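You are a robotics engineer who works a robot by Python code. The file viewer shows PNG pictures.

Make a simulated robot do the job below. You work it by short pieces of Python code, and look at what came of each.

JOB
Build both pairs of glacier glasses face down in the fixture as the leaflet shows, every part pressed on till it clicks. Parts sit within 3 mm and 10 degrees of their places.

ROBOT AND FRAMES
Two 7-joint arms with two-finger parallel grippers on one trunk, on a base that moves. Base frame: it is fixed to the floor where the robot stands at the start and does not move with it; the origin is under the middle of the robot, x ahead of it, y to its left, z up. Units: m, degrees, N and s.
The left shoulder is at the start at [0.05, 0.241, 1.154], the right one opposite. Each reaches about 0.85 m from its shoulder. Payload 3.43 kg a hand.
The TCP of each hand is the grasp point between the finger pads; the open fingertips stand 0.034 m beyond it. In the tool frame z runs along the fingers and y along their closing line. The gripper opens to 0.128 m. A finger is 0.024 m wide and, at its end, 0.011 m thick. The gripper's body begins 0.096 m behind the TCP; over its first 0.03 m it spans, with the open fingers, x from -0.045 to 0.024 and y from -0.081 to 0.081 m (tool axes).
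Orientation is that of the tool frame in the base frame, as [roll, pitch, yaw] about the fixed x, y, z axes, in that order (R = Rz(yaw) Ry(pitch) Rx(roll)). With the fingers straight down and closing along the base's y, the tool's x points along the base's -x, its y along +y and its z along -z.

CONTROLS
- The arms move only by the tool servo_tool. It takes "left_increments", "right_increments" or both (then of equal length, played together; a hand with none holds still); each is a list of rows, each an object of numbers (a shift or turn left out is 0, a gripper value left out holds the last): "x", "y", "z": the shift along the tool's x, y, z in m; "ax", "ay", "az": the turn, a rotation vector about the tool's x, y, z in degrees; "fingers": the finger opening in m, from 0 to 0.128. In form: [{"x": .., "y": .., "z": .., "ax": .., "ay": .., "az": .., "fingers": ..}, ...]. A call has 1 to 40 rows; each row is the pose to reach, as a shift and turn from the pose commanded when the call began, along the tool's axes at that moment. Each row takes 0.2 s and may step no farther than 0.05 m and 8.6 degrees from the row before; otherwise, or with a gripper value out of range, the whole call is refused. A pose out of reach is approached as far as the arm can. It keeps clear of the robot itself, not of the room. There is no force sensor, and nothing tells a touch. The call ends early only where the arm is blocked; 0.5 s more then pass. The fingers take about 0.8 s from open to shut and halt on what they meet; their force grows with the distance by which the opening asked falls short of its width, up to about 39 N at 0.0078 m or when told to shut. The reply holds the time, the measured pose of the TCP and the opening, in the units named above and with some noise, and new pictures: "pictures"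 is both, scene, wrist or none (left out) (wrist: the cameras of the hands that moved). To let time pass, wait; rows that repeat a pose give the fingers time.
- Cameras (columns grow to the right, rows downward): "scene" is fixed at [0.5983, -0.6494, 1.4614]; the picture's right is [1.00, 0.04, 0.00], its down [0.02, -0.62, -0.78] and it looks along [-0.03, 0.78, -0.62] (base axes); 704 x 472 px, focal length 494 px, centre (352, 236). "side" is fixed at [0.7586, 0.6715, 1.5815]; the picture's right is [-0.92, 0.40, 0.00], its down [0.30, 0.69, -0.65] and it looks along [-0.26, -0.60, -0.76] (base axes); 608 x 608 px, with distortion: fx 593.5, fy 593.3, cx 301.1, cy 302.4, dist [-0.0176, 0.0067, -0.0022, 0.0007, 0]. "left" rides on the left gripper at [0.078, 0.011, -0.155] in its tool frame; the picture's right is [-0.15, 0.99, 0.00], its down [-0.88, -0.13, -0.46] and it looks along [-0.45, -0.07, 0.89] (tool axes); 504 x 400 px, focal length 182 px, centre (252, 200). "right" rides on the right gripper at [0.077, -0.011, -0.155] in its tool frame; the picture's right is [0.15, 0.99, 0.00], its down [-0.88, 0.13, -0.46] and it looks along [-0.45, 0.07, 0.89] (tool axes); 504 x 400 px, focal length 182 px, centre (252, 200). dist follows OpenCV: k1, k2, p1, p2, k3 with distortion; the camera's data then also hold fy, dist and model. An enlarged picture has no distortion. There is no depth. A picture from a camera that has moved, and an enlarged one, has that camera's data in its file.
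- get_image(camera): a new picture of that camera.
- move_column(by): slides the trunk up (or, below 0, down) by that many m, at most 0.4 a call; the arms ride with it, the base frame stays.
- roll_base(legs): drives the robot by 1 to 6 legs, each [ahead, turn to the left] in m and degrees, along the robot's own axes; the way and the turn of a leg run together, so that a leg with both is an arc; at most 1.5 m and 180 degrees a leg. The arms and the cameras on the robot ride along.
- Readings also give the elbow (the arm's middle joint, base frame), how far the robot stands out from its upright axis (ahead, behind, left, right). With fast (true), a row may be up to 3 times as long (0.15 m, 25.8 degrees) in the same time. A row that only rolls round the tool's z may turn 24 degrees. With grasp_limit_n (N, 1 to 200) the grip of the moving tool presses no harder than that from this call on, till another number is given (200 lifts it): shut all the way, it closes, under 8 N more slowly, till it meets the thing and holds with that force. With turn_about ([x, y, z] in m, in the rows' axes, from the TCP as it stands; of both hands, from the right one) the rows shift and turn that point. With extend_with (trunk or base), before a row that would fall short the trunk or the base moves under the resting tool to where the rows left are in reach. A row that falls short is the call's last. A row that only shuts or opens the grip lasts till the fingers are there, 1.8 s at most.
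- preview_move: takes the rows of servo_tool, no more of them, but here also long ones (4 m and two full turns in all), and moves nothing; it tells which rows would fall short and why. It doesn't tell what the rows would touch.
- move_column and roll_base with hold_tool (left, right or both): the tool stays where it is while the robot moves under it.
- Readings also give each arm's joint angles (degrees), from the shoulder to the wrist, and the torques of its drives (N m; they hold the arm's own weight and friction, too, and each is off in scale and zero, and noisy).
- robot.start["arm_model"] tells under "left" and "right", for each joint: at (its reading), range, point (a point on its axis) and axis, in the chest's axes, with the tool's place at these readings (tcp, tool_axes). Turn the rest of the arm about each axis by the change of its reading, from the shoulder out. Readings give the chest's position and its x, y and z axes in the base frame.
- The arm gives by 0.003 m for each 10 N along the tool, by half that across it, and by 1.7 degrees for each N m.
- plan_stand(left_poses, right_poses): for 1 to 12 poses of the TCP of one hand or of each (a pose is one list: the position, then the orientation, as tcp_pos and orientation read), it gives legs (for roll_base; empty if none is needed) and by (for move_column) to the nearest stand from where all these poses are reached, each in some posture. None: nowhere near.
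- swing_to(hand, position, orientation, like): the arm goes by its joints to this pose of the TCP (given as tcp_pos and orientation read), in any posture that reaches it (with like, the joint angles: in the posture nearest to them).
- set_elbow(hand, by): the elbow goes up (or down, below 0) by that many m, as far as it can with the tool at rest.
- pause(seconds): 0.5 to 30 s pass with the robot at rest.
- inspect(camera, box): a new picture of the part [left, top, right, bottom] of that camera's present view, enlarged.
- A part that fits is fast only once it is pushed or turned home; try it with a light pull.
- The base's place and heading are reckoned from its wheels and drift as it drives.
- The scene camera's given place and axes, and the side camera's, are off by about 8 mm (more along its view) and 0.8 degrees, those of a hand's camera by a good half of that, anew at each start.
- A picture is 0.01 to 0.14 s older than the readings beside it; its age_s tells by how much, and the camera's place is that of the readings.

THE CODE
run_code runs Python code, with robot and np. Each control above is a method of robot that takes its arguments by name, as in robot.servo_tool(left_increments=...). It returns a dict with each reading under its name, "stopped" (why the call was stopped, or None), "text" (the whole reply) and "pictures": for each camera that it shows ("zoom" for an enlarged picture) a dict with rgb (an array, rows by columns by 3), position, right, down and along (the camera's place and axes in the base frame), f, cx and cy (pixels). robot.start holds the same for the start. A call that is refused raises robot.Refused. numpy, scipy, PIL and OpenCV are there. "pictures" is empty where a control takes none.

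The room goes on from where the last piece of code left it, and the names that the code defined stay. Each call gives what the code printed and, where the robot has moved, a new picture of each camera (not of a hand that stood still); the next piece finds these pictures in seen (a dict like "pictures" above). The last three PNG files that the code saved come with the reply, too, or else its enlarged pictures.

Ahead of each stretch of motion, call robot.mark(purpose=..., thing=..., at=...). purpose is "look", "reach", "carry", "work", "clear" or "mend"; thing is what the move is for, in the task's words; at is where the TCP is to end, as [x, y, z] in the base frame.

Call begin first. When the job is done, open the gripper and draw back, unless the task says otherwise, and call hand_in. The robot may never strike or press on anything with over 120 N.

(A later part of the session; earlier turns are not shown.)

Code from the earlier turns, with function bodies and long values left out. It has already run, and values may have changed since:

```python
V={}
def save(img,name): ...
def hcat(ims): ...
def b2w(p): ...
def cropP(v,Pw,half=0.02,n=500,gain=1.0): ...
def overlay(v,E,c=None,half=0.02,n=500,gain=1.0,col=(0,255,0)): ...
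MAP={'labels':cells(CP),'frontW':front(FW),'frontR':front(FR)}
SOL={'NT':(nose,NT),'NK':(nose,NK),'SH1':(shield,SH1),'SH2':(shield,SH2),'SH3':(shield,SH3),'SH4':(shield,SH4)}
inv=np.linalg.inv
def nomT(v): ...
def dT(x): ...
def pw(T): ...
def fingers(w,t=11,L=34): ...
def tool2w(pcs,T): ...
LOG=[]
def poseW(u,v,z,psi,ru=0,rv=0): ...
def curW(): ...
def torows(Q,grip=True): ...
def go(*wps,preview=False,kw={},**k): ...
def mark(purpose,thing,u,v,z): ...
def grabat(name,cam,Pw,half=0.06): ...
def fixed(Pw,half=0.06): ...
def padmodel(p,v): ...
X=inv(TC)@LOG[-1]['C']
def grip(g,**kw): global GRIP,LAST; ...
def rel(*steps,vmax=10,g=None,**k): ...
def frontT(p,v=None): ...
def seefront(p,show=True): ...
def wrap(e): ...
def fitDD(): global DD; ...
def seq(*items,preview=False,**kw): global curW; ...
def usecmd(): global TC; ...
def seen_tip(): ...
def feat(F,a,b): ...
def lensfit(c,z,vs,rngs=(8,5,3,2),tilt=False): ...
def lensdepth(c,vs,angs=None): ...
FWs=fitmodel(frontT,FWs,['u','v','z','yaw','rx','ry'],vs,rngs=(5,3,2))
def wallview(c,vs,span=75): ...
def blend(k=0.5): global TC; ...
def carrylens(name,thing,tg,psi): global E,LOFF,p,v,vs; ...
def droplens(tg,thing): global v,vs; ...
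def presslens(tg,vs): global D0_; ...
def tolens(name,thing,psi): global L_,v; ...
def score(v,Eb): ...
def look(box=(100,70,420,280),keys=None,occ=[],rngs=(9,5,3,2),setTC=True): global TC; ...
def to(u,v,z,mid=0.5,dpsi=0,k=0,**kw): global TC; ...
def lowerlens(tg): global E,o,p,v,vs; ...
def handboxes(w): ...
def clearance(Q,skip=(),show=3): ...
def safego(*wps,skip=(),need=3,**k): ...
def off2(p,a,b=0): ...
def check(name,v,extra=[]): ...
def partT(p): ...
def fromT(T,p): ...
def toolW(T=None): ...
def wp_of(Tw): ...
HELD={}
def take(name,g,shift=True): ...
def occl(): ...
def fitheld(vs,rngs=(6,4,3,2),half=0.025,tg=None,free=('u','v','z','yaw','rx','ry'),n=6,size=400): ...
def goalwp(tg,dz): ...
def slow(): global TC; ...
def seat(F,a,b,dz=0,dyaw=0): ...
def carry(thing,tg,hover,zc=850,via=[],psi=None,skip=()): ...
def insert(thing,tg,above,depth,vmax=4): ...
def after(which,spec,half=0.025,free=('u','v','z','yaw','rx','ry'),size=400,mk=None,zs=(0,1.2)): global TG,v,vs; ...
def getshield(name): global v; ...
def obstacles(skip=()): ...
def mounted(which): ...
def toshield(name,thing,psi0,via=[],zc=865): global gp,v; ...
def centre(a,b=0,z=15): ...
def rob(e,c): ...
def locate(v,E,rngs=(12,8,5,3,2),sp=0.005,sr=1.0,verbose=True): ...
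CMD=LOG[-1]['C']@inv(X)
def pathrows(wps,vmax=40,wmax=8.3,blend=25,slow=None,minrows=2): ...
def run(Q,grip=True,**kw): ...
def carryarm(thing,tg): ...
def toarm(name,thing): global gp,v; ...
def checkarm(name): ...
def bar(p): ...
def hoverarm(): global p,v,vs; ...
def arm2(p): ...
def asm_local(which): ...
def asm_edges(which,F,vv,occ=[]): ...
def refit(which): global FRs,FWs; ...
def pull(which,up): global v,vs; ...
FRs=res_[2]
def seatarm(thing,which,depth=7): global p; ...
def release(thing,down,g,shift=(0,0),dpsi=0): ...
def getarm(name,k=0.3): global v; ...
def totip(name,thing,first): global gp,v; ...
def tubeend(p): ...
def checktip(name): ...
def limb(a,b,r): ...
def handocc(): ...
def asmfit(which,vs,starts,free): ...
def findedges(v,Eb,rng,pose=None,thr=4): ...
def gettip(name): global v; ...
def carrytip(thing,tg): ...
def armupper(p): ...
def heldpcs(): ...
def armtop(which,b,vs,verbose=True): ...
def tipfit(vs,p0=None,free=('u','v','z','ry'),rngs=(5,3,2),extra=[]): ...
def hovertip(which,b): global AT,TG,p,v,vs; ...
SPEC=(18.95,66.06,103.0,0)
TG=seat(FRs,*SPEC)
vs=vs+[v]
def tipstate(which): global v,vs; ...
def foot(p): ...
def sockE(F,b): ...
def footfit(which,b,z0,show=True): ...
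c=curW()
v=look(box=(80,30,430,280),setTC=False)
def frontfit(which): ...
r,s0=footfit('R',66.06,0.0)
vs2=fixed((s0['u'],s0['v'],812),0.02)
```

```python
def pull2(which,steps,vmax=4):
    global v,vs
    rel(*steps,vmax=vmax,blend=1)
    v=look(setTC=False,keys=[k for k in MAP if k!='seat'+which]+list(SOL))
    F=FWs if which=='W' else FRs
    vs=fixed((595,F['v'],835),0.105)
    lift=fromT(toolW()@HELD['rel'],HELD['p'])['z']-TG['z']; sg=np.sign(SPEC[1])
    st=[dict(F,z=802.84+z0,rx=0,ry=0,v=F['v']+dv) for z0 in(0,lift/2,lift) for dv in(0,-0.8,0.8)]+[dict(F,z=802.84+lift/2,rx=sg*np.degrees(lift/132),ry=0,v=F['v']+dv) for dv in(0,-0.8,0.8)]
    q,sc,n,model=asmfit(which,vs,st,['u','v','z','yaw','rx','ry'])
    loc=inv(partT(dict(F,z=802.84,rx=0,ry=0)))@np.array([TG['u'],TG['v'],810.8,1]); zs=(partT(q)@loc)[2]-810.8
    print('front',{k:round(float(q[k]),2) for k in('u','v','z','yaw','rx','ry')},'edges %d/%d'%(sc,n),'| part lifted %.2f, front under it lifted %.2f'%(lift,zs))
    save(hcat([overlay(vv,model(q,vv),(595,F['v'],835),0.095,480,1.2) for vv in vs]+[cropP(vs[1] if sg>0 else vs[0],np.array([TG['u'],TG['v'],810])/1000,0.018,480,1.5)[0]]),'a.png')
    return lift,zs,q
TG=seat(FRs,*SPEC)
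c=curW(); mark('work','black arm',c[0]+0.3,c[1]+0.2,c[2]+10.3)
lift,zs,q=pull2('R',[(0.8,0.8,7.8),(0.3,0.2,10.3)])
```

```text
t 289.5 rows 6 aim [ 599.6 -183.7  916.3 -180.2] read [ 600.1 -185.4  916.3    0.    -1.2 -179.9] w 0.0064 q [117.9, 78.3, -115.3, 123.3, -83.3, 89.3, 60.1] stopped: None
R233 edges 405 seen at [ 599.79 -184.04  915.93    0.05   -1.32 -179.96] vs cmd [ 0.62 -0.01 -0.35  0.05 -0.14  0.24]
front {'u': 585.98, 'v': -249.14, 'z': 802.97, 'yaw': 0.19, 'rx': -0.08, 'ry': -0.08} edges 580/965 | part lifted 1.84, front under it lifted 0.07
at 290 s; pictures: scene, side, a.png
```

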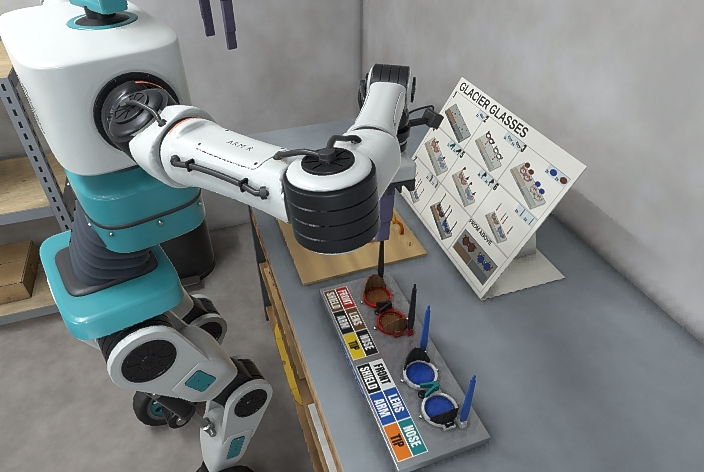

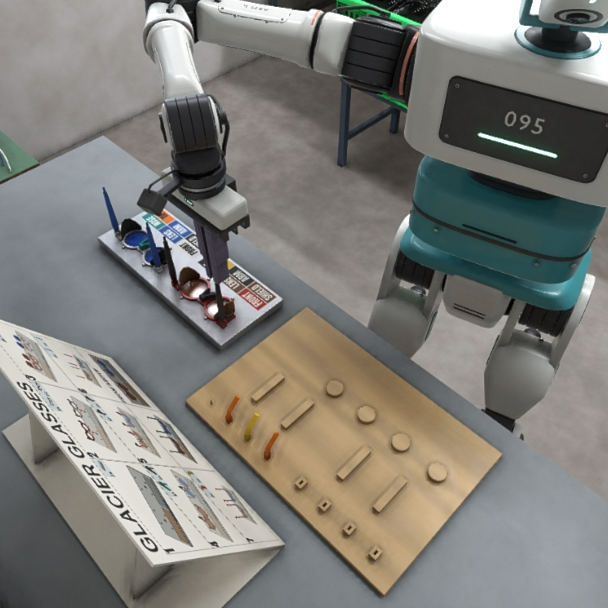

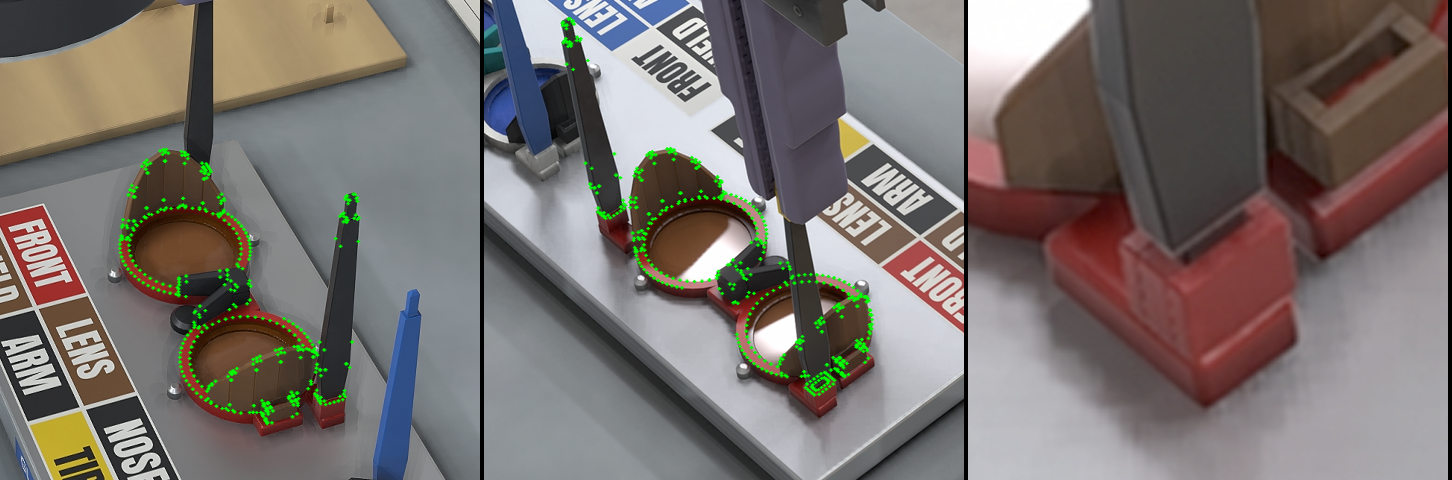

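```python
for L in LOG[-62:]:
    a=pw(L['C']@inv(X)); b=pw(L['cmd']); print(L['v'],L['h'],np.round(a,2),'err',np.round(wrap(a-b),2),'w %.1f'%(L['w']*1000))
print([k for k in V if 'img' in V[k]])
```

```text
R80 47 [683.02 200.49 805.2   -0.1    0.34 -10.94] err [-0.3   0.43  1.8  -0.1   0.34  0.22] w 32.0
R83 48 [683.72 200.69 791.06  -0.1    0.39 -10.99] err [ 1.2   0.58  0.66 -0.1   0.39  0.17] w 32.0
R84 49 [ 587.34 -430.79  816.51   -0.39    0.66  -89.83] err [ 1.23 -0.18 -0.07 -0.3   0.27  0.13] w 25.0
R86 50 [ 585.97 -430.39  806.67    0.44   -0.    -90.23] err [ 0.54  0.22  6.54 -0.07  0.18 -0.28] w 25.0
R88 51 [ 585.86 -430.29  807.48    0.52    0.46  -90.02] err [ 0.44  0.33 11.35  0.01  0.64 -0.07] w 25.0
R91 51 [ 585.75 -429.65  806.55    0.2    -0.17  -89.8 ] err [ 0.33  0.97 10.41 -0.3   0.01  0.14] w 25.0
R92 52 [ 585.4  -429.97  808.69    0.59   -0.09  -89.83] err [-0.02  0.64  0.16  0.08  0.09  0.12] w 25.0
R94 54 [529.24 226.47 824.97  -0.1    0.21 -75.14] err [ 1.03  0.26  0.57 -0.1   0.21 -0.19] w 14.6
R97 55 [529.87 225.84 799.86  -0.04   0.17 -75.11] err [ 1.86 -0.42  0.66 -0.04  0.17 -0.16] w 14.6
R98 56 [ 586.14 -192.62  825.12   -0.06    0.15   -0.09] err [ 0.64  0.35 -0.27 -0.01 -0.02  0.04] w 4.2
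R101 57 [ 585.54 -192.71  816.16   -0.55    0.54   -0.6 ] err [ 0.6   1.12  7.35  0.   -0.41  0.27] w 4.2
R102 58 [ 585.58 -192.87  818.09   -0.31    0.82   -0.65] err [ 0.64  0.96  0.08  0.24 -0.13  0.22] w 4.2
R106 60 [ 678.18  124.18  824.1     0.03    0.21 -141.89] err [ 0.18  0.55 -0.3   0.03  0.21  0.27] w 13.8
R107 61 [ 679.34  123.68  799.93    0.05    0.28 -141.88] err [ 1.54 -0.    0.23  0.05  0.28  0.28] w 13.8
R108 62 [ 582.74 -373.    825.97    0.3     0.13 -169.63] err [ 1.21  0.72  0.51  0.25 -0.14  0.03] w 4.3
R111 63 [ 581.11 -373.03  815.2     0.43    0.16 -169.57] err [ 0.79  1.28  7.28  0.27 -0.08 -0.07] w 4.3
R112 64 [ 580.59 -374.24  816.72    0.25    0.19 -169.68] err [ 0.28  0.07 -0.4   0.08 -0.05 -0.18] w 4.3
R116 66 [497.7  184.06 825.59   0.1   -0.08 179.77] err [ 0.22  0.03  1.19  0.1  -0.08  0.17] w 14.2
R117 67 [497.24 183.81 799.74   0.1   -0.03 179.81] err [-0.04 -0.27  0.54  0.1  -0.03  0.21] w 14.2
R122 68 [ 585.   -487.23  824.74    0.23   -0.11 -179.57] err [ 0.27 -0.04 -0.53  0.12 -0.08  0.03] w 4.4
R125 69 [ 585.84 -488.6   815.95    0.11   -0.05  179.19] err [ 1.22 -0.02  7.37  0.28 -0.01  0.11] w 4.4
R126 70 [ 585.75 -488.6   818.68   -0.     -0.05  179.19] err [ 1.13 -0.02  0.7   0.17 -0.01  0.11] w 4.4
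R130 72 [497.25 109.02 822.65  -0.11   0.32 179.35] err [-0.3   0.04 -1.75 -0.11  0.32 -0.33] w 13.6
R131 73 [496.87 107.88 797.98  -0.07   0.33 179.36] err [-0.49 -1.16 -1.22 -0.07  0.33 -0.32] w 13.6
R132 74 [ 584.4  -308.16  822.98   -0.02    0.06  179.56] err [ 0.77 -0.37 -0.53  0.05 -0.27 -0.21] w 4.6
R135 75 [ 583.77 -307.62  814.69   -0.15    0.5   178.27] err [ 0.46  0.27  7.29  0.21 -0.06  0.09] w 4.6
R136 76 [ 583.51 -307.19  816.65   -0.16    0.5   178.32] err [ 0.19  0.7   0.04  0.2  -0.05  0.14] w 4.6
R140 78 [715.73 116.95 894.3   -2.26   1.77 179.51] err [0. 0. 0. 0. 0. 0.] w 15.9
R142 79 [707.56 104.   831.37  -0.38  -0.15 179.89] err [-0.74 -0.3   0.37 -0.38 -0.15 -0.11] w 16.0
R144 80 [ 603.73 -496.99  859.67    0.03   -0.31 -179.87] err [ 0.82 -0.16 -0.37  0.24 -0.11 -0.04] w 3.2
R147 81 [ 602.69 -497.82  845.18    0.26   -0.56 -178.45] err [ 0.59 -0.83  5.71 -0.06 -0.31 -0.16] w 3.2
R149 82 [ 602.74 -496.74  848.86    0.57   -0.48 -178.28] err [ 0.65  0.25  0.19  0.25 -0.22  0.01] w 3.2
R153 84 [ 676.24  195.36  833.1    -0.05    0.03 -179.94] err [-1.56  1.18  0.7  -0.05  0.03  0.06] w 14.1
R156 85 [ 708.89  192.56  831.54   -0.11    0.01 -179.97] err [ 0.03 -0.94  0.51 -0.14  0.03  0.03] w 14.1
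R158 86 [ 607.53 -363.69  859.94    0.19   -0.67  179.59] err [ 1.84  0.88 -0.29  0.19 -0.61  0.1 ] w 3.0
R161 87 [ 605.23 -364.04  845.92    0.12   -0.24  179.61] err [ 0.82  1.11  6.93  0.07 -0.36  0.12] w 3.0
R163 88 [ 604.77 -365.2   848.55   -0.06   -0.18  179.54] err [ 0.36 -0.05  0.36 -0.11 -0.3   0.05] w 3.0
R167 90 [677.65 148.42 831.89   0.06  -0.11 179.99] err [-0.15 -0.62 -0.51  0.06 -0.11 -0.01] w 13.7
R169 91 [707.15 150.11 831.81   0.01  -0.1  179.98] err [-0.9   0.63  0.01  0.04 -0.17 -0.02] w 13.7
R171 92 [ 602.61 -317.12  859.62    0.09   -0.3   179.97] err [-0.11  0.17 -0.88  0.09 -0.1   0.23] w 2.9
R174 93 [ 602.86 -317.43  846.21    0.42   -0.33  179.99] err [ 0.5   0.13  7.15  0.42 -0.35  0.25] w 2.9
R176 94 [ 603.08 -317.56  848.68    0.05   -0.29  179.94] err [ 0.71 -0.    0.42  0.05 -0.31  0.2 ] w 2.9
R180 95 [ 603.31 -317.3   857.31    0.05   -0.23  179.95] err [ 0.94  0.27  0.55  0.05 -0.25  0.2 ] w 2.9
R183 96 [ 602.76 -317.26  845.77    0.13   -0.37  179.46] err [ 0.35  0.43  8.84  0.13 -0.41 -0.  ] w 2.9
R185 97 [ 602.8  -317.3   848.23    0.15   -0.23  179.48] err [ 0.39  0.39  0.11  0.15 -0.28  0.02] w 2.9
R189 99 [677.62 238.66 834.62   0.17  -0.2  179.96] err [-0.18 -0.57  2.22  0.17 -0.2  -0.04] w 14.1
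R191 100 [708.03 239.13 831.78   0.05  -0.13 179.94] err [ 0.12 -0.3   0.83  0.1  -0.19 -0.06] w 14.1
R193 101 [ 605.1  -184.01  860.05   -0.08   -0.55  179.98] err [ 0.35  0.39 -0.41 -0.08 -0.3   0.28] w 3.0
R196 102 [ 604.78 -184.24  845.95    0.17   -0.36  179.62] err [ 0.84  0.67  8.33  0.17 -0.27 -0.08] w 3.0
R198 103 [ 604.41 -185.55  848.77    0.02   -0.41  179.54] err [ 0.47 -0.64  0.45  0.02 -0.32 -0.15] w 3.0
R203 105 [707.8  -86.36 842.41  -0.01  -0.55 179.99] err [-0.31 -0.21 -0.99 -0.01 -0.55 -0.01] w 15.1
R205 106 [708.48 -85.95 794.84   0.01  -0.02 179.81] err [ 0.09  0.1  -0.44  0.01 -0.19 -0.19] w 15.1
R206 107 [ 599.67 -183.29  931.1    -0.05   -0.44 -179.91] err [ 0.39  0.34 -0.28 -0.05 -0.41  0.27] w 6.4
R210 107 [ 599.53 -183.46  931.23   -0.09   -0.39 -179.92] err [ 0.26  0.18 -0.15 -0.09 -0.37  0.26] w 6.4
R211 108 [ 600.94 -183.25  913.56   -0.08   -0.76 -179.89] err [ 1.67  0.88  7.48 -0.08  0.42  0.31] w 6.4
R214 109 [ 600.11 -184.1   916.26    0.1    -1.34 -179.94] err [ 0.84  0.03 -0.02  0.1  -0.16  0.27] w 6.4
R216 109 [ 600.09 -184.18  916.42    0.08   -1.31 -179.95] err [ 0.82 -0.05  0.14  0.08 -0.13  0.25] w 6.4
R220 110 [ 599.51 -183.43  926.83    0.08   -1.31 -179.95] err [ 0.24  0.4   0.05  0.08 -0.13  0.26] w 6.4
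R225 111 [ 600.9  -183.73  922.24    0.06   -1.26 -179.97] err [ 1.23  0.4   0.67  0.06 -0.08  0.23] w 6.4
R227 112 [ 599.85 -183.36  916.09    0.1    -1.33 -179.97] err [ 0.98  0.77 -0.29  0.1  -0.15  0.23] w 6.4
R229 113 [ 601.05 -182.43  913.58   -0.11   -0.71 -179.9 ] err [ 2.18  1.81  7.6  -0.11  0.47  0.3 ] w 6.4
R233 114 [ 599.79 -184.04  915.93    0.05   -1.32 -179.96] err [ 0.62 -0.01 -0.35  0.05 -0.14  0.24] w 6.4
['R0', 'L0', 'S0', 'D0', 'R0f', 'L0f', 'R1', 'S1', 'D1', 'R3', 'S4', 'D4', 'R5', 'S208', 'D208', 'S209', 'D209', 'R210', 'R211', 'S212', 'D212', 'S213', 'D213', 'R214', 'S215', 'D215', 'R216', 'S217', 'D217', 'S218', 'D218', 'S219', 'D219', 'R220', 'S221', 'D221', 'S222', 'D222', 'S223', 'D223', 'S224', 'D224', 'R225', 'S226', 'D226', 'R227', 'S228', 'D228', 'R229', 'S230', 'D230', 'S231', 'D231', 'S232', 'D232', 'R233', 'S234', 'D234']
at 290 s; pictures: none, as the robot has not moved
```

```python
c=curW(); mark('mend','black arm',c[0]-0.5,c[1]-0.9,c[2]+9.5)
rel((-0.5,-0.9,1.2),(-0.5,-0.9,9.5),vmax=5,blend=0.5)
v=look(box=(80,30,430,280),setTC=False); refit('R')
r,s0=footfit('R',66.06,11.8); print(s0, pw(CMD))
```

```text
t 291.0 rows 5 aim [ 599.1 -184.6  925.8 -180.2] read [ 598.7 -184.3  925.9    0.1   -1.2 -179.9] w 0.0064 q [118.7, 78.2, -114.2, 123.0, -82.1, 90.9, 59.9] stopped: None
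R235 edges 590 seen at [ 600.49 -184.63  926.3     0.06   -1.32 -179.97] vs cmd [ 1.82  0.3   0.52  0.06 -0.14  0.23]
front R {'u': 585.94, 'v': -249.19, 'z': 802.98, 'yaw': 0.22, 'rx': -0.03, 'ry': 0.0} edges 595/965
foot - seat [ 0.59 -0.63 12.46] 177
foot - seat [ 0.61 -0.55 12.48] 175
foot - seat [ 0.59 -0.62 12.48] 175
foot - seat [ 0.6 -0.6 12.5] 172
{'u': np.float64(604.6358366322034), 'v': np.float64(-183.05759915935158), 'z': 810.7900000000001, 'yaw': np.float64(0.22215255388257354)} [ 598.6696 -184.9323  925.777     0.       -1.18    179.7994]
at 291 s; pictures: scene, right, side, a.png
```

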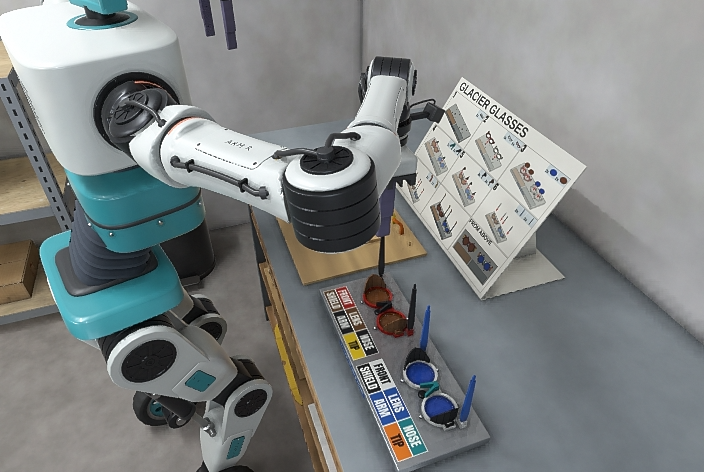

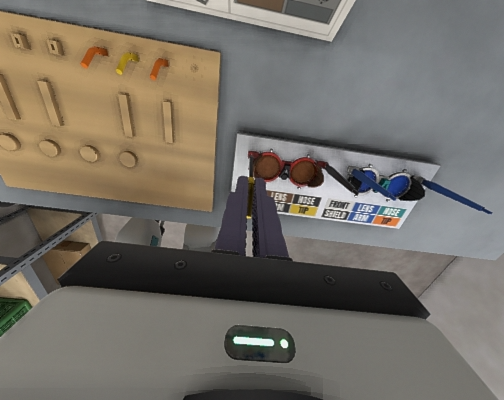

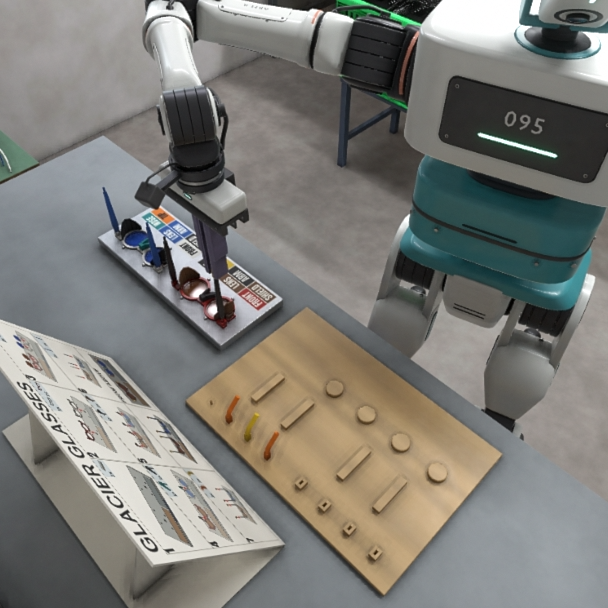

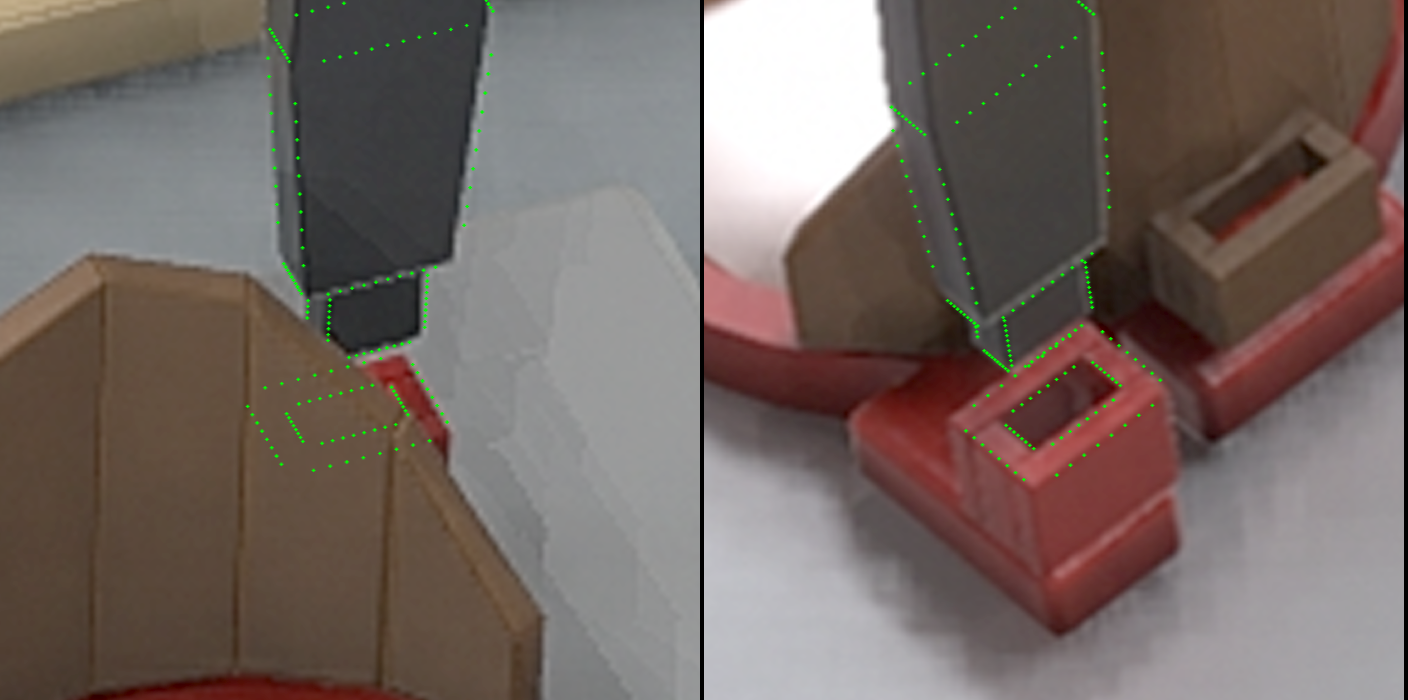

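```python
T0=poseW(0,0,0,-180,0,0); T1=poseW(0,0,0,-180,-1,0); T2=poseW(0,0,0,-180,0,1)
print('foot shift for ru=-1',np.round(b2w((T1@[0,0,0.145,1])[:3])*1000-b2w((T0@[0,0,0.145,1])[:3])*1000,2),'rv=+1',np.round(b2w((T2@[0,0,0.145,1])[:3])*1000-b2w((T0@[0,0,0.145,1])[:3])*1000,2))
def lean(*steps,L=111,vmax=3,**k):
    # steps: (du,dv,dz,dru,drv): shift of the foot, and turn about the foot
    c=curW(); wps=[dict(u=c[0]+d[0]+L*np.radians(d[4]),v=c[1]+d[1]-L*np.radians(d[3]),z=c[2]+d[2],psi=c[3],ru=c[4]+d[3],rv=c[5]+d[4]) for d in steps]
    return go(*wps,vmax=vmax,blend=0.5,**k)
print(curW())
```

```text
foot shift for ru=-1 [-0.    1.94  0.02] rv=+1 [1.94 0.   0.02]
[ 599.1196 -184.6323  925.777  -180.2006    0.       -1.18      0.    ]
at 291 s; pictures: none, as the robot has not moved
```

```python
def lean(*steps,L=111,vmax=3,**k):
    # steps: (du,dv,dz,drx,dry): shift of the foot, and turn about the foot (about u and v; psi=-180)
    c=curW(); wps=[dict(u=c[0]+d[0]+L*np.radians(d[4]),v=c[1]+d[1]-L*np.radians(d[3]),z=c[2]+d[2],psi=c[3],ru=c[4]-d[3],rv=c[5]-d[4]) for d in steps]
    return go(*wps,vmax=vmax,blend=0.5,**k)
c=curW(); mark('mend','black arm',c[0]+0.5,c[1]+2.7,c[2]-12.4)
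lean((0.1,0.35,-4.4,-1.2,0.2))
v=look(box=(80,30,430,280),setTC=False)
r,s0=footfit('R',66.06,7.8); p=fromT(toolW()@HELD['rel'],HELD['p']); print('tip - foot',np.round([p[k]-r[k] for k in 'uvz'],2))
```

```text
t 292.0 rows 5 aim [ 599.6 -182.   921.4 -180.2] read [ 599.5 -181.7  922.7    0.8   -1.3  179.6] w 0.0064 q [118.0, 76.8, -114.5, 122.9, -82.5, 90.5, 61.5] stopped: None
R238 edges 590 seen at [ 600.21 -181.79  922.13    0.91   -1.53  179.54] vs cmd [ 1.06  0.47  0.75 -0.29 -0.15 -0.26]
foot - seat [-0.01  0.49  7.98] 148
foot - seat [-0.02  0.47  7.96] 147
foot - seat [-0.02  0.46  7.94] 147
foot - seat [-0.01  0.48  7.97] 147
tip - foot [ 0.19  0.62 95.1 ]
at 292 s; pictures: scene, right, side, a.png
```

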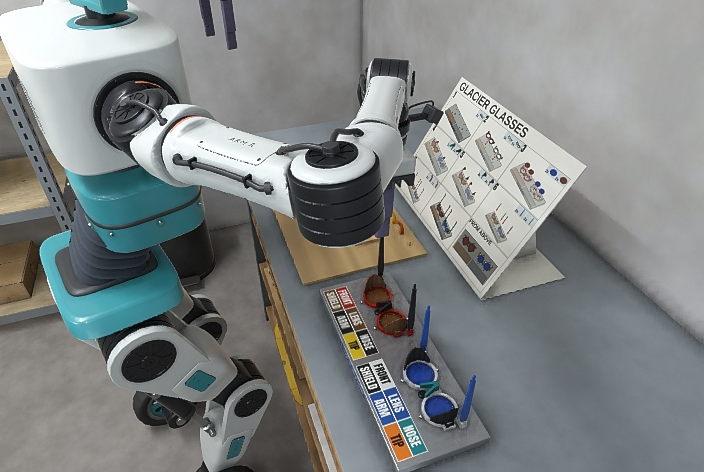

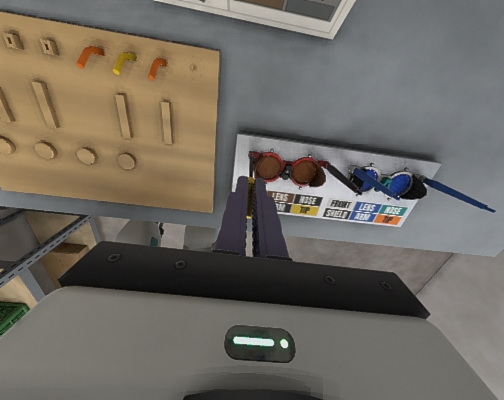

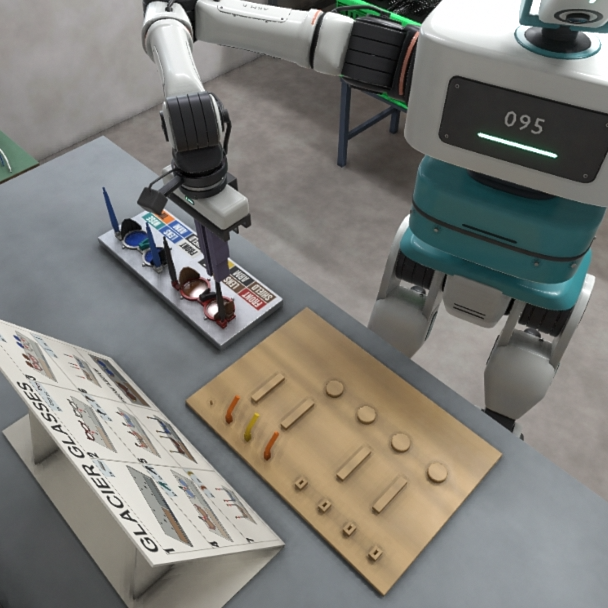

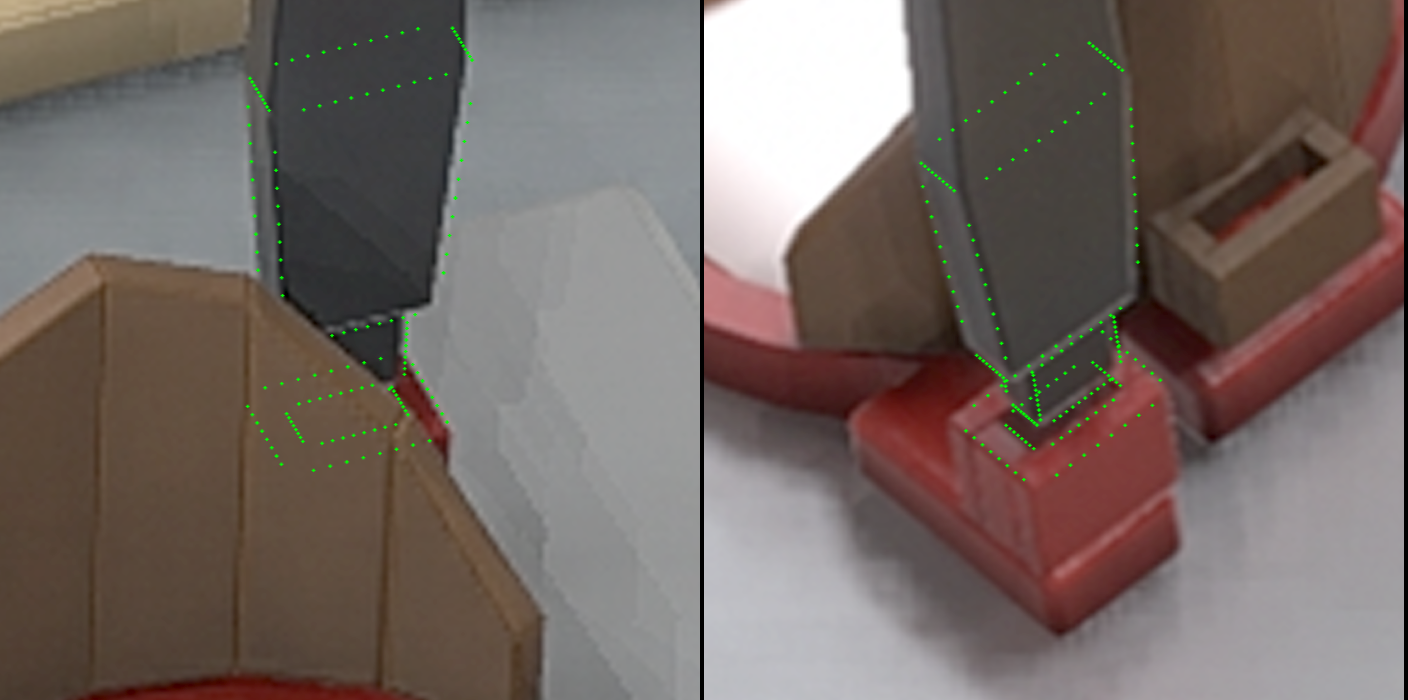

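```python
def lean(*steps,L=111,vmax=3,**k):
    # steps: (du,dv,dz,drx,dry[,dpsi]): shift of the foot, and turn about the foot (about u and v; psi=-180)
    c=curW(); wps=[dict(u=c[0]+d[0]+L*np.radians(d[4]),v=c[1]+d[1]-L*np.radians(d[3]),z=c[2]+d[2],psi=c[3]+(d[5] if len(d)>5 else 0),ru=c[4]-d[3],rv=c[5]-d[4]) for d in steps]
    return go(*wps,vmax=vmax,blend=0.5,**k)
def state(which):
    global v,q,p
    v=look(box=(80,30,430,280),setTC=False); q,vsf=frontfit(which); T=partT(q)
    s=(T@[18.95,SPEC[1],7.95,1])[:3]; top=(T@[18.95,SPEC[1],103,1])[:3]; p=fromT(toolW()@HELD['rel'],HELD['p']); t=np.array([p[k] for k in 'uvz'])
    print('socket',np.round(s,2),'tip - its place on the front',np.round(t-top,2),'arm tilt rx %.2f ry %.2f'%(-np.degrees((t-s)[1]/95),np.degrees((t-s)[0]/95)),'hand rx %.2f ry %.2f yaw %.2f'%(p['rx'],p['ry'],p['yaw']))
    vs2=fixed((s[0],s[1],812),0.02); save(hcat([cropP(vv,np.array([s[0],s[1],812])/1000,0.014,400,1.5)[0] for vv in vs2]),'a.png')
lean((0,-0.35,-1.2,-0.1,0,0.4),(0,-0.35,-6.2,-0.25,0,0.5),vmax=2)
state('R')
```

```text
t 293.6 rows 7 aim [ 599.6 -181.8  915.2 -179.7] read [ 600.3 -182.8  915.7    1.3   -1.6 -179.9] w 0.0064 q [116.9, 76.4, -114.9, 122.9, -83.4, 89.8, 61.4] stopped: None
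R240 edges 593 seen at [ 600.26 -181.28  915.13    1.37   -1.71 -179.97] vs cmd [ 1.1   0.84 -0.04 -0.08 -0.33 -0.27]
front {'u': 585.85, 'v': -249.19, 'z': 803.0, 'yaw': 0.41, 'rx': -0.12, 'ry': -0.03} 573 968
socket [ 604.32 -182.98  810.83] tip - its place on the front [0.58 1.32 0.98] arm tilt rx -0.91 ry 0.31 hand rx -1.36 ry 0.53 yaw 0.06
at 294 s; pictures: scene, right, side, a.png
```

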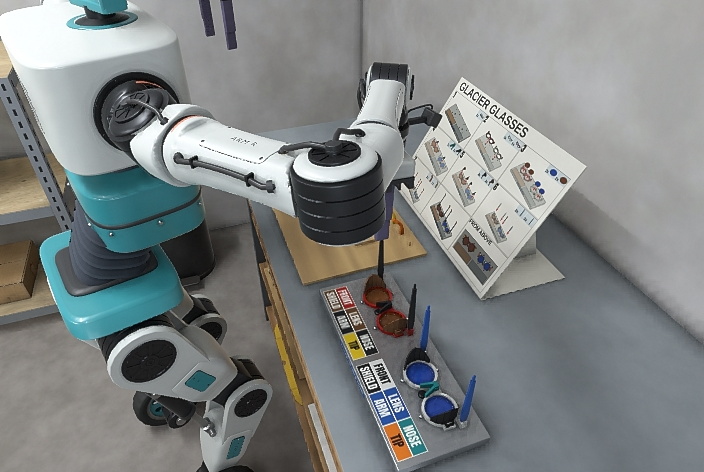

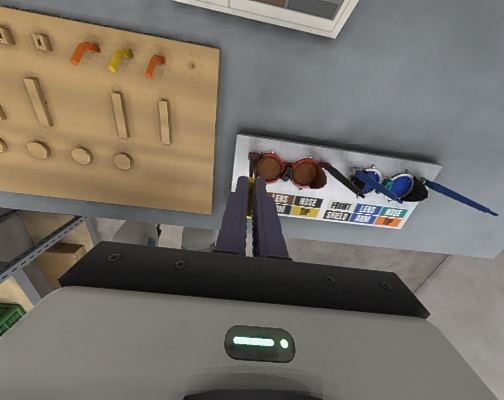

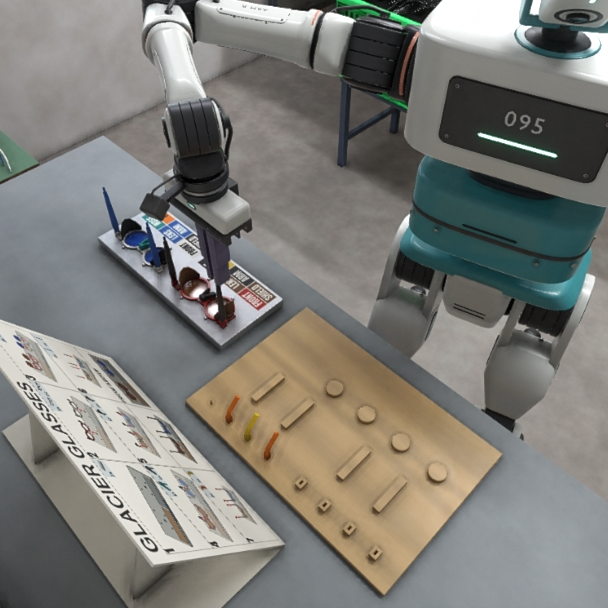

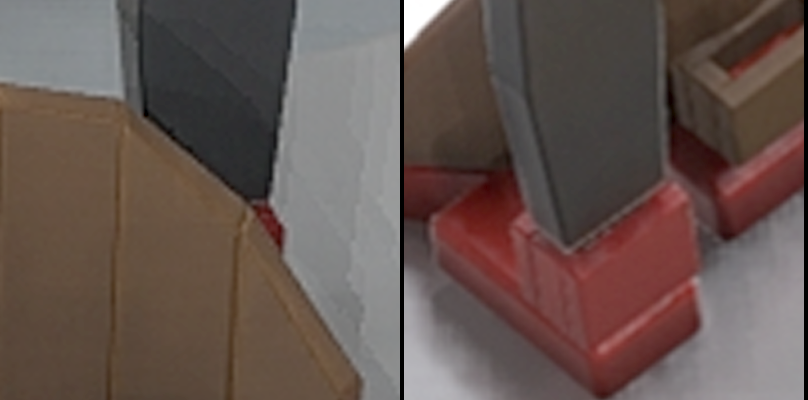

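```python
c=curW(); mark('work','black arm',c[0],c[1],c[2]-1)
lean((-0.35,-0.35,-4.2,0,0),vmax=3)
state('R')
```

```text
t 294.9 rows 5 aim [ 599.3 -182.2  911.  -179.7] read [ 599.5 -182.1  913.9    1.3   -1.4 -179.9] w 0.0064 q [116.7, 76.7, -114.8, 123.3, -83.8, 89.5, 61.4] stopped: None
R243 edges 596 seen at [ 599.69 -181.86  913.92    1.29   -1.43 -179.95] vs cmd [ 0.89  0.62  2.95 -0.16 -0.05 -0.25]
front {'u': 586.11, 'v': -248.89, 'z': 803.59, 'yaw': 0.49, 'rx': -0.66, 'ry': 0.02} 564 968
socket [ 604.5  -182.59  810.77] tip - its place on the front [-0.21 -0.55 -0.15] arm tilt rx -0.33 ry -0.11 hand rx -1.29 ry 0.25 yaw 0.08
at 295 s; pictures: scene, side, a.png
```

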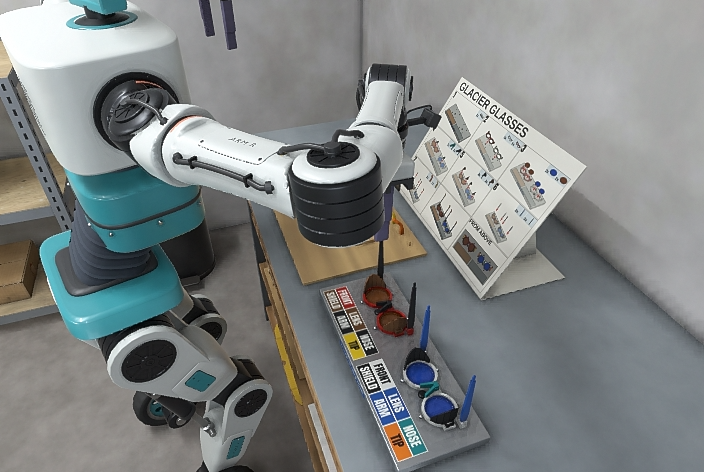

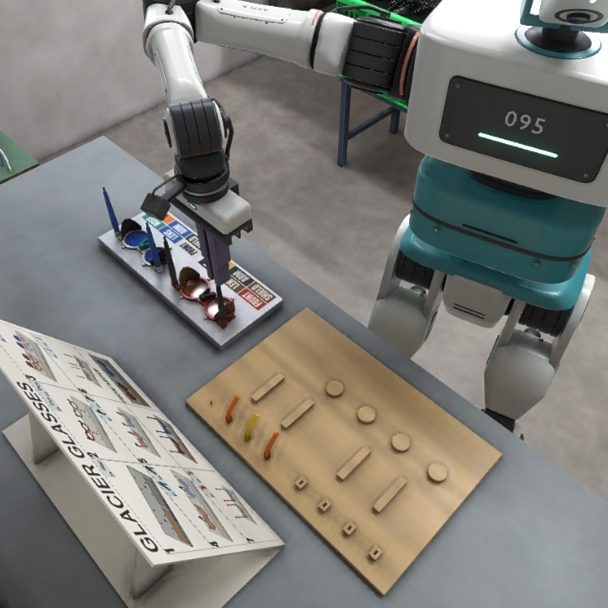

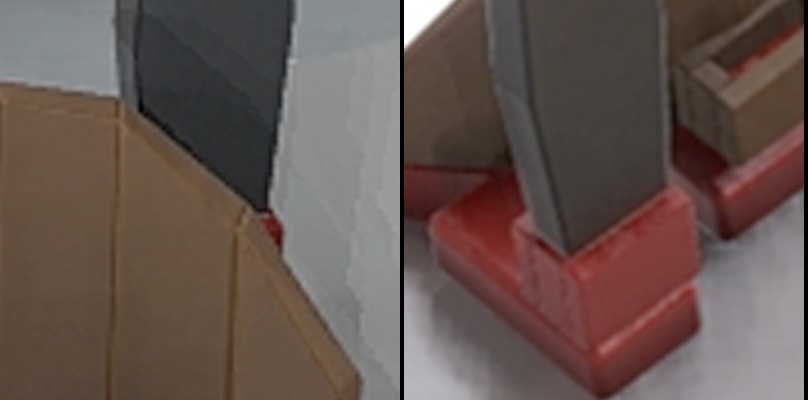

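```python
lean((0.1,0.5,-3.2,0,0),vmax=3)
state('R')
```

```text
t 296.0 rows 4 aim [ 599.4 -181.7  907.8 -179.7] read [ 600.3 -181.8  913.6    1.3   -1.1 -179.9] w 0.0064 q [116.5, 76.5, -114.8, 123.2, -84.0, 89.3, 61.5] stopped: None
R246 edges 584 seen at [ 600.48 -180.53  913.58    1.34   -1.25 -179.93] vs cmd [ 1.58  1.45  5.8  -0.11  0.13 -0.23]
front {'u': 586.15, 'v': -248.83, 'z': 804.16, 'yaw': 0.52, 'rx': -1.27, 'ry': 0.18} 584 968
socket [ 604.52 -182.44  810.58] tip - its place on the front [ 0.33 -0.38 -0.27] arm tilt rx -1.04 ry 0.37 hand rx -1.34 ry 0.07 yaw 0.10
at 296 s; pictures: scene, side, a.png
```

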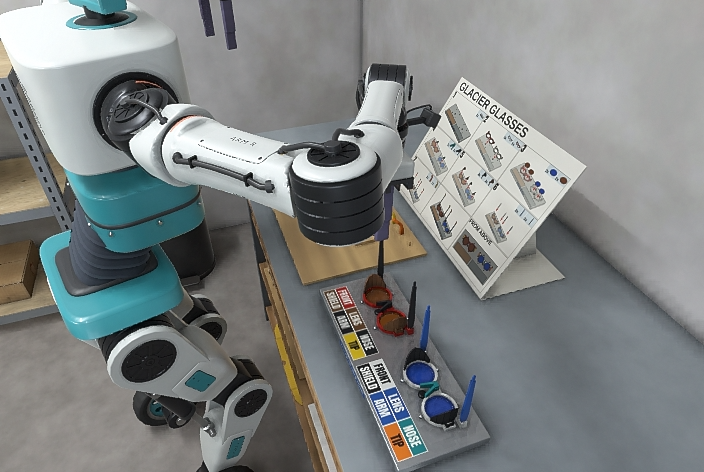

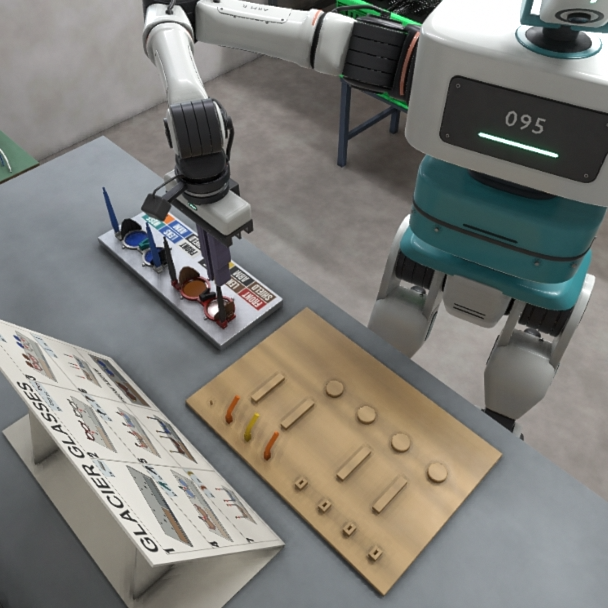

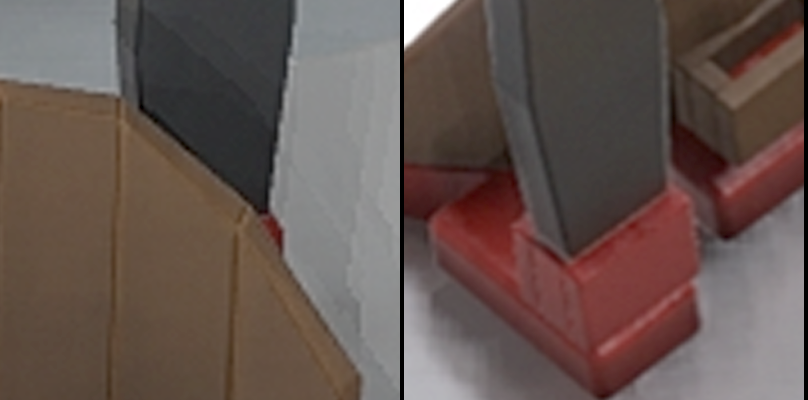

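```python
TG=seat(dict(q),*SPEC); c=curW(); mark('work','black arm',c[0]+0.2,c[1]+0.2,c[2]+8.2)
lean((0.3,0.4,6.0,0,0),(0.1,0.0,8.2,0,0),vmax=3)
def frontfit(which):
    F=FWs if which=='W' else FRs; vsf=fixed((595,F['v'],835),0.105); F0=dict(F,z=802.84,rx=0,ry=0); sg=np.sign(SPEC[1])
    starts=[dict(F0,v=F['v']+dv,rx=-sg*rx,z=802.84+z0+abs(rx)*1.1) for dv in(-0.8,0,0.8) for rx,z0 in ((0,0),(0.6,0),(1.2,0),(0,2),(0.7,2),(-0.8,0))]
    q,sc,n,model=asmfit(which,vsf,starts,['u','v','yaw','z','rx','ry']); print('front',{k:round(float(q[k]),2) for k in('u','v','z','yaw','rx','ry')},sc,n)
    return q,vsf
state('R')
```

```text
t 297.4 rows 6 aim [ 599.5 -181.7  916.  -179.7] read [ 599.6 -180.6  916.9    1.4   -1.6  179.9] w 0.0064 q [116.7, 76.5, -114.3, 122.9, -83.2, 90.1, 61.4] stopped: None
R249 edges 538 seen at [ 599.85 -181.7   916.37    1.35   -1.73 -179.98] vs cmd [ 0.84  0.28  0.39 -0.1  -0.35 -0.28]
front {'u': 585.93, 'v': -248.93, 'z': 802.97, 'yaw': 0.76, 'rx': -0.05, 'ry': -0.05} 589 968
socket [ 603.99 -182.62  810.88] tip - its place on the front [0.53 0.65 2.16] arm tilt rx -0.44 ry 0.27 hand rx -1.35 ry 0.55 yaw 0.05
at 297 s; pictures: scene, side, a.png
```

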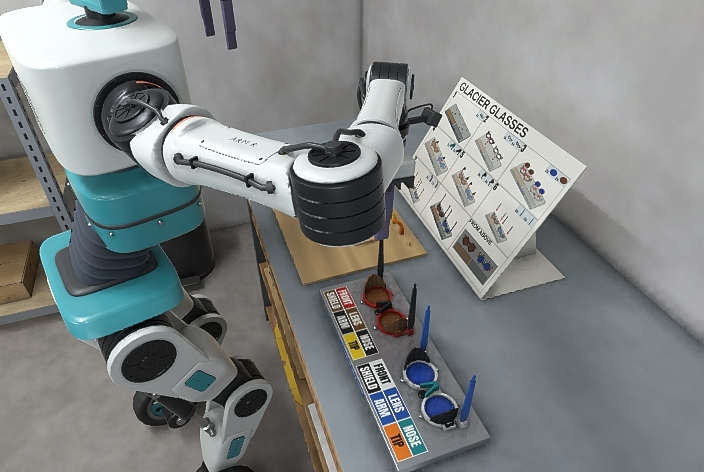

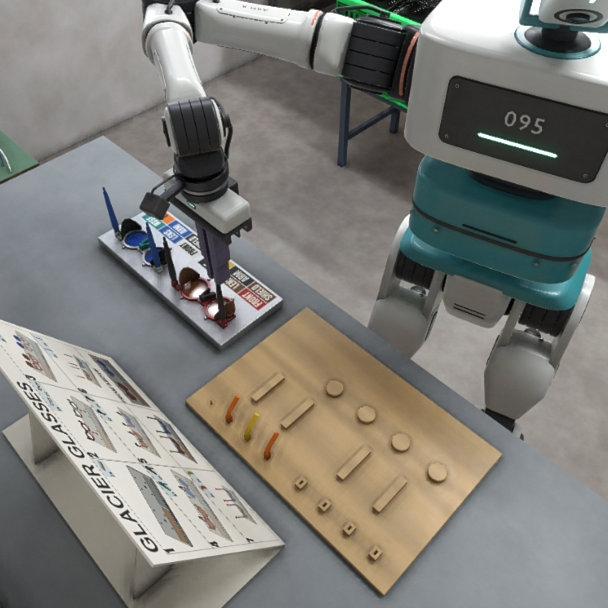

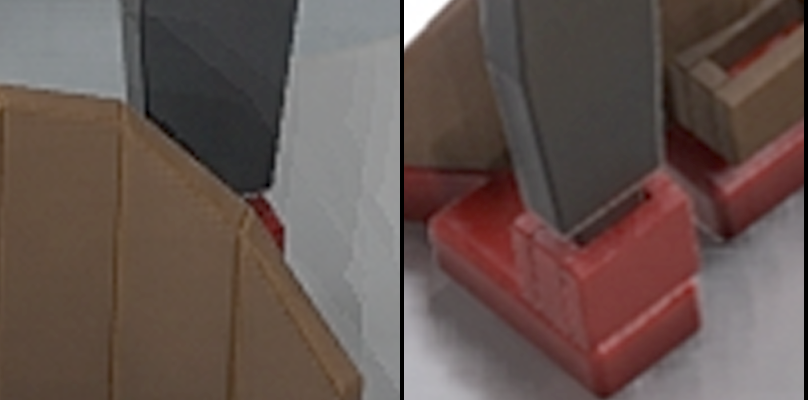

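```python
refit('R'); s0=seat(FRs,18.95,66.06,7.95); print(s0)
c=curW(); mark('mend','black arm',c[0]-0.6,c[1],c[2]+5.5)
lean((0,0,6,0,0,0),(-0.3,0.2,22,0.2,-0.1,0.3),(-0.55,0.15,12,0.3,-0.1,0.5),(-0.55,0.15,5.4,0.3,-0.1,0.5),vmax=8)
v=look(box=(80,30,430,280),setTC=False); refit('R')
r,s0=footfit('R',66.06,7.8); p=fromT(toolW()@HELD['rel'],HELD['p']); print('tip - foot',np.round([p[k]-r[k] for k in 'uvz'],2))
```

```text
front R {'u': 585.92, 'v': -248.95, 'z': 802.98, 'yaw': 0.75, 'rx': -0.02, 'ry': -0.01} edges 602/968
{'u': np.float64(603.9984474634007), 'v': np.float64(-182.64514317546244), 'z': 810.7900000000001, 'yaw': np.float64(0.7549087619596304)}
t 299.6 rows 9 aim [ 598.7 -182.1  921.4 -179.2] read [ 599.7 -180.9  921.1    1.4   -1.6 -179.4] w 0.0064 q [120.4, 76.2, -117.2, 122.9, -82.1, 90.3, 60.7] stopped: None
R253 edges 534 seen at [ 599.7  -182.07  920.95    1.37   -1.75 -179.45] vs cmd [ 1.43  0.34 -0.43  0.22 -0.47 -0.25]
front R {'u': 586.23, 'v': -249.16, 'z': 802.97, 'yaw': 0.24, 'rx': -0.05, 'ry': -0.06} edges 597/968
foot - seat [-1.09 -0.37  6.93] 145
foot - seat [-1.08 -0.35  6.96] 145
foot - seat [-1.11 -0.38  6.87] 144
foot - seat [-1.11 -0.39  6.89] 144
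tip - foot [ 0.46  1.17 94.94]
at 300 s; pictures: scene, right, side, a.png
```

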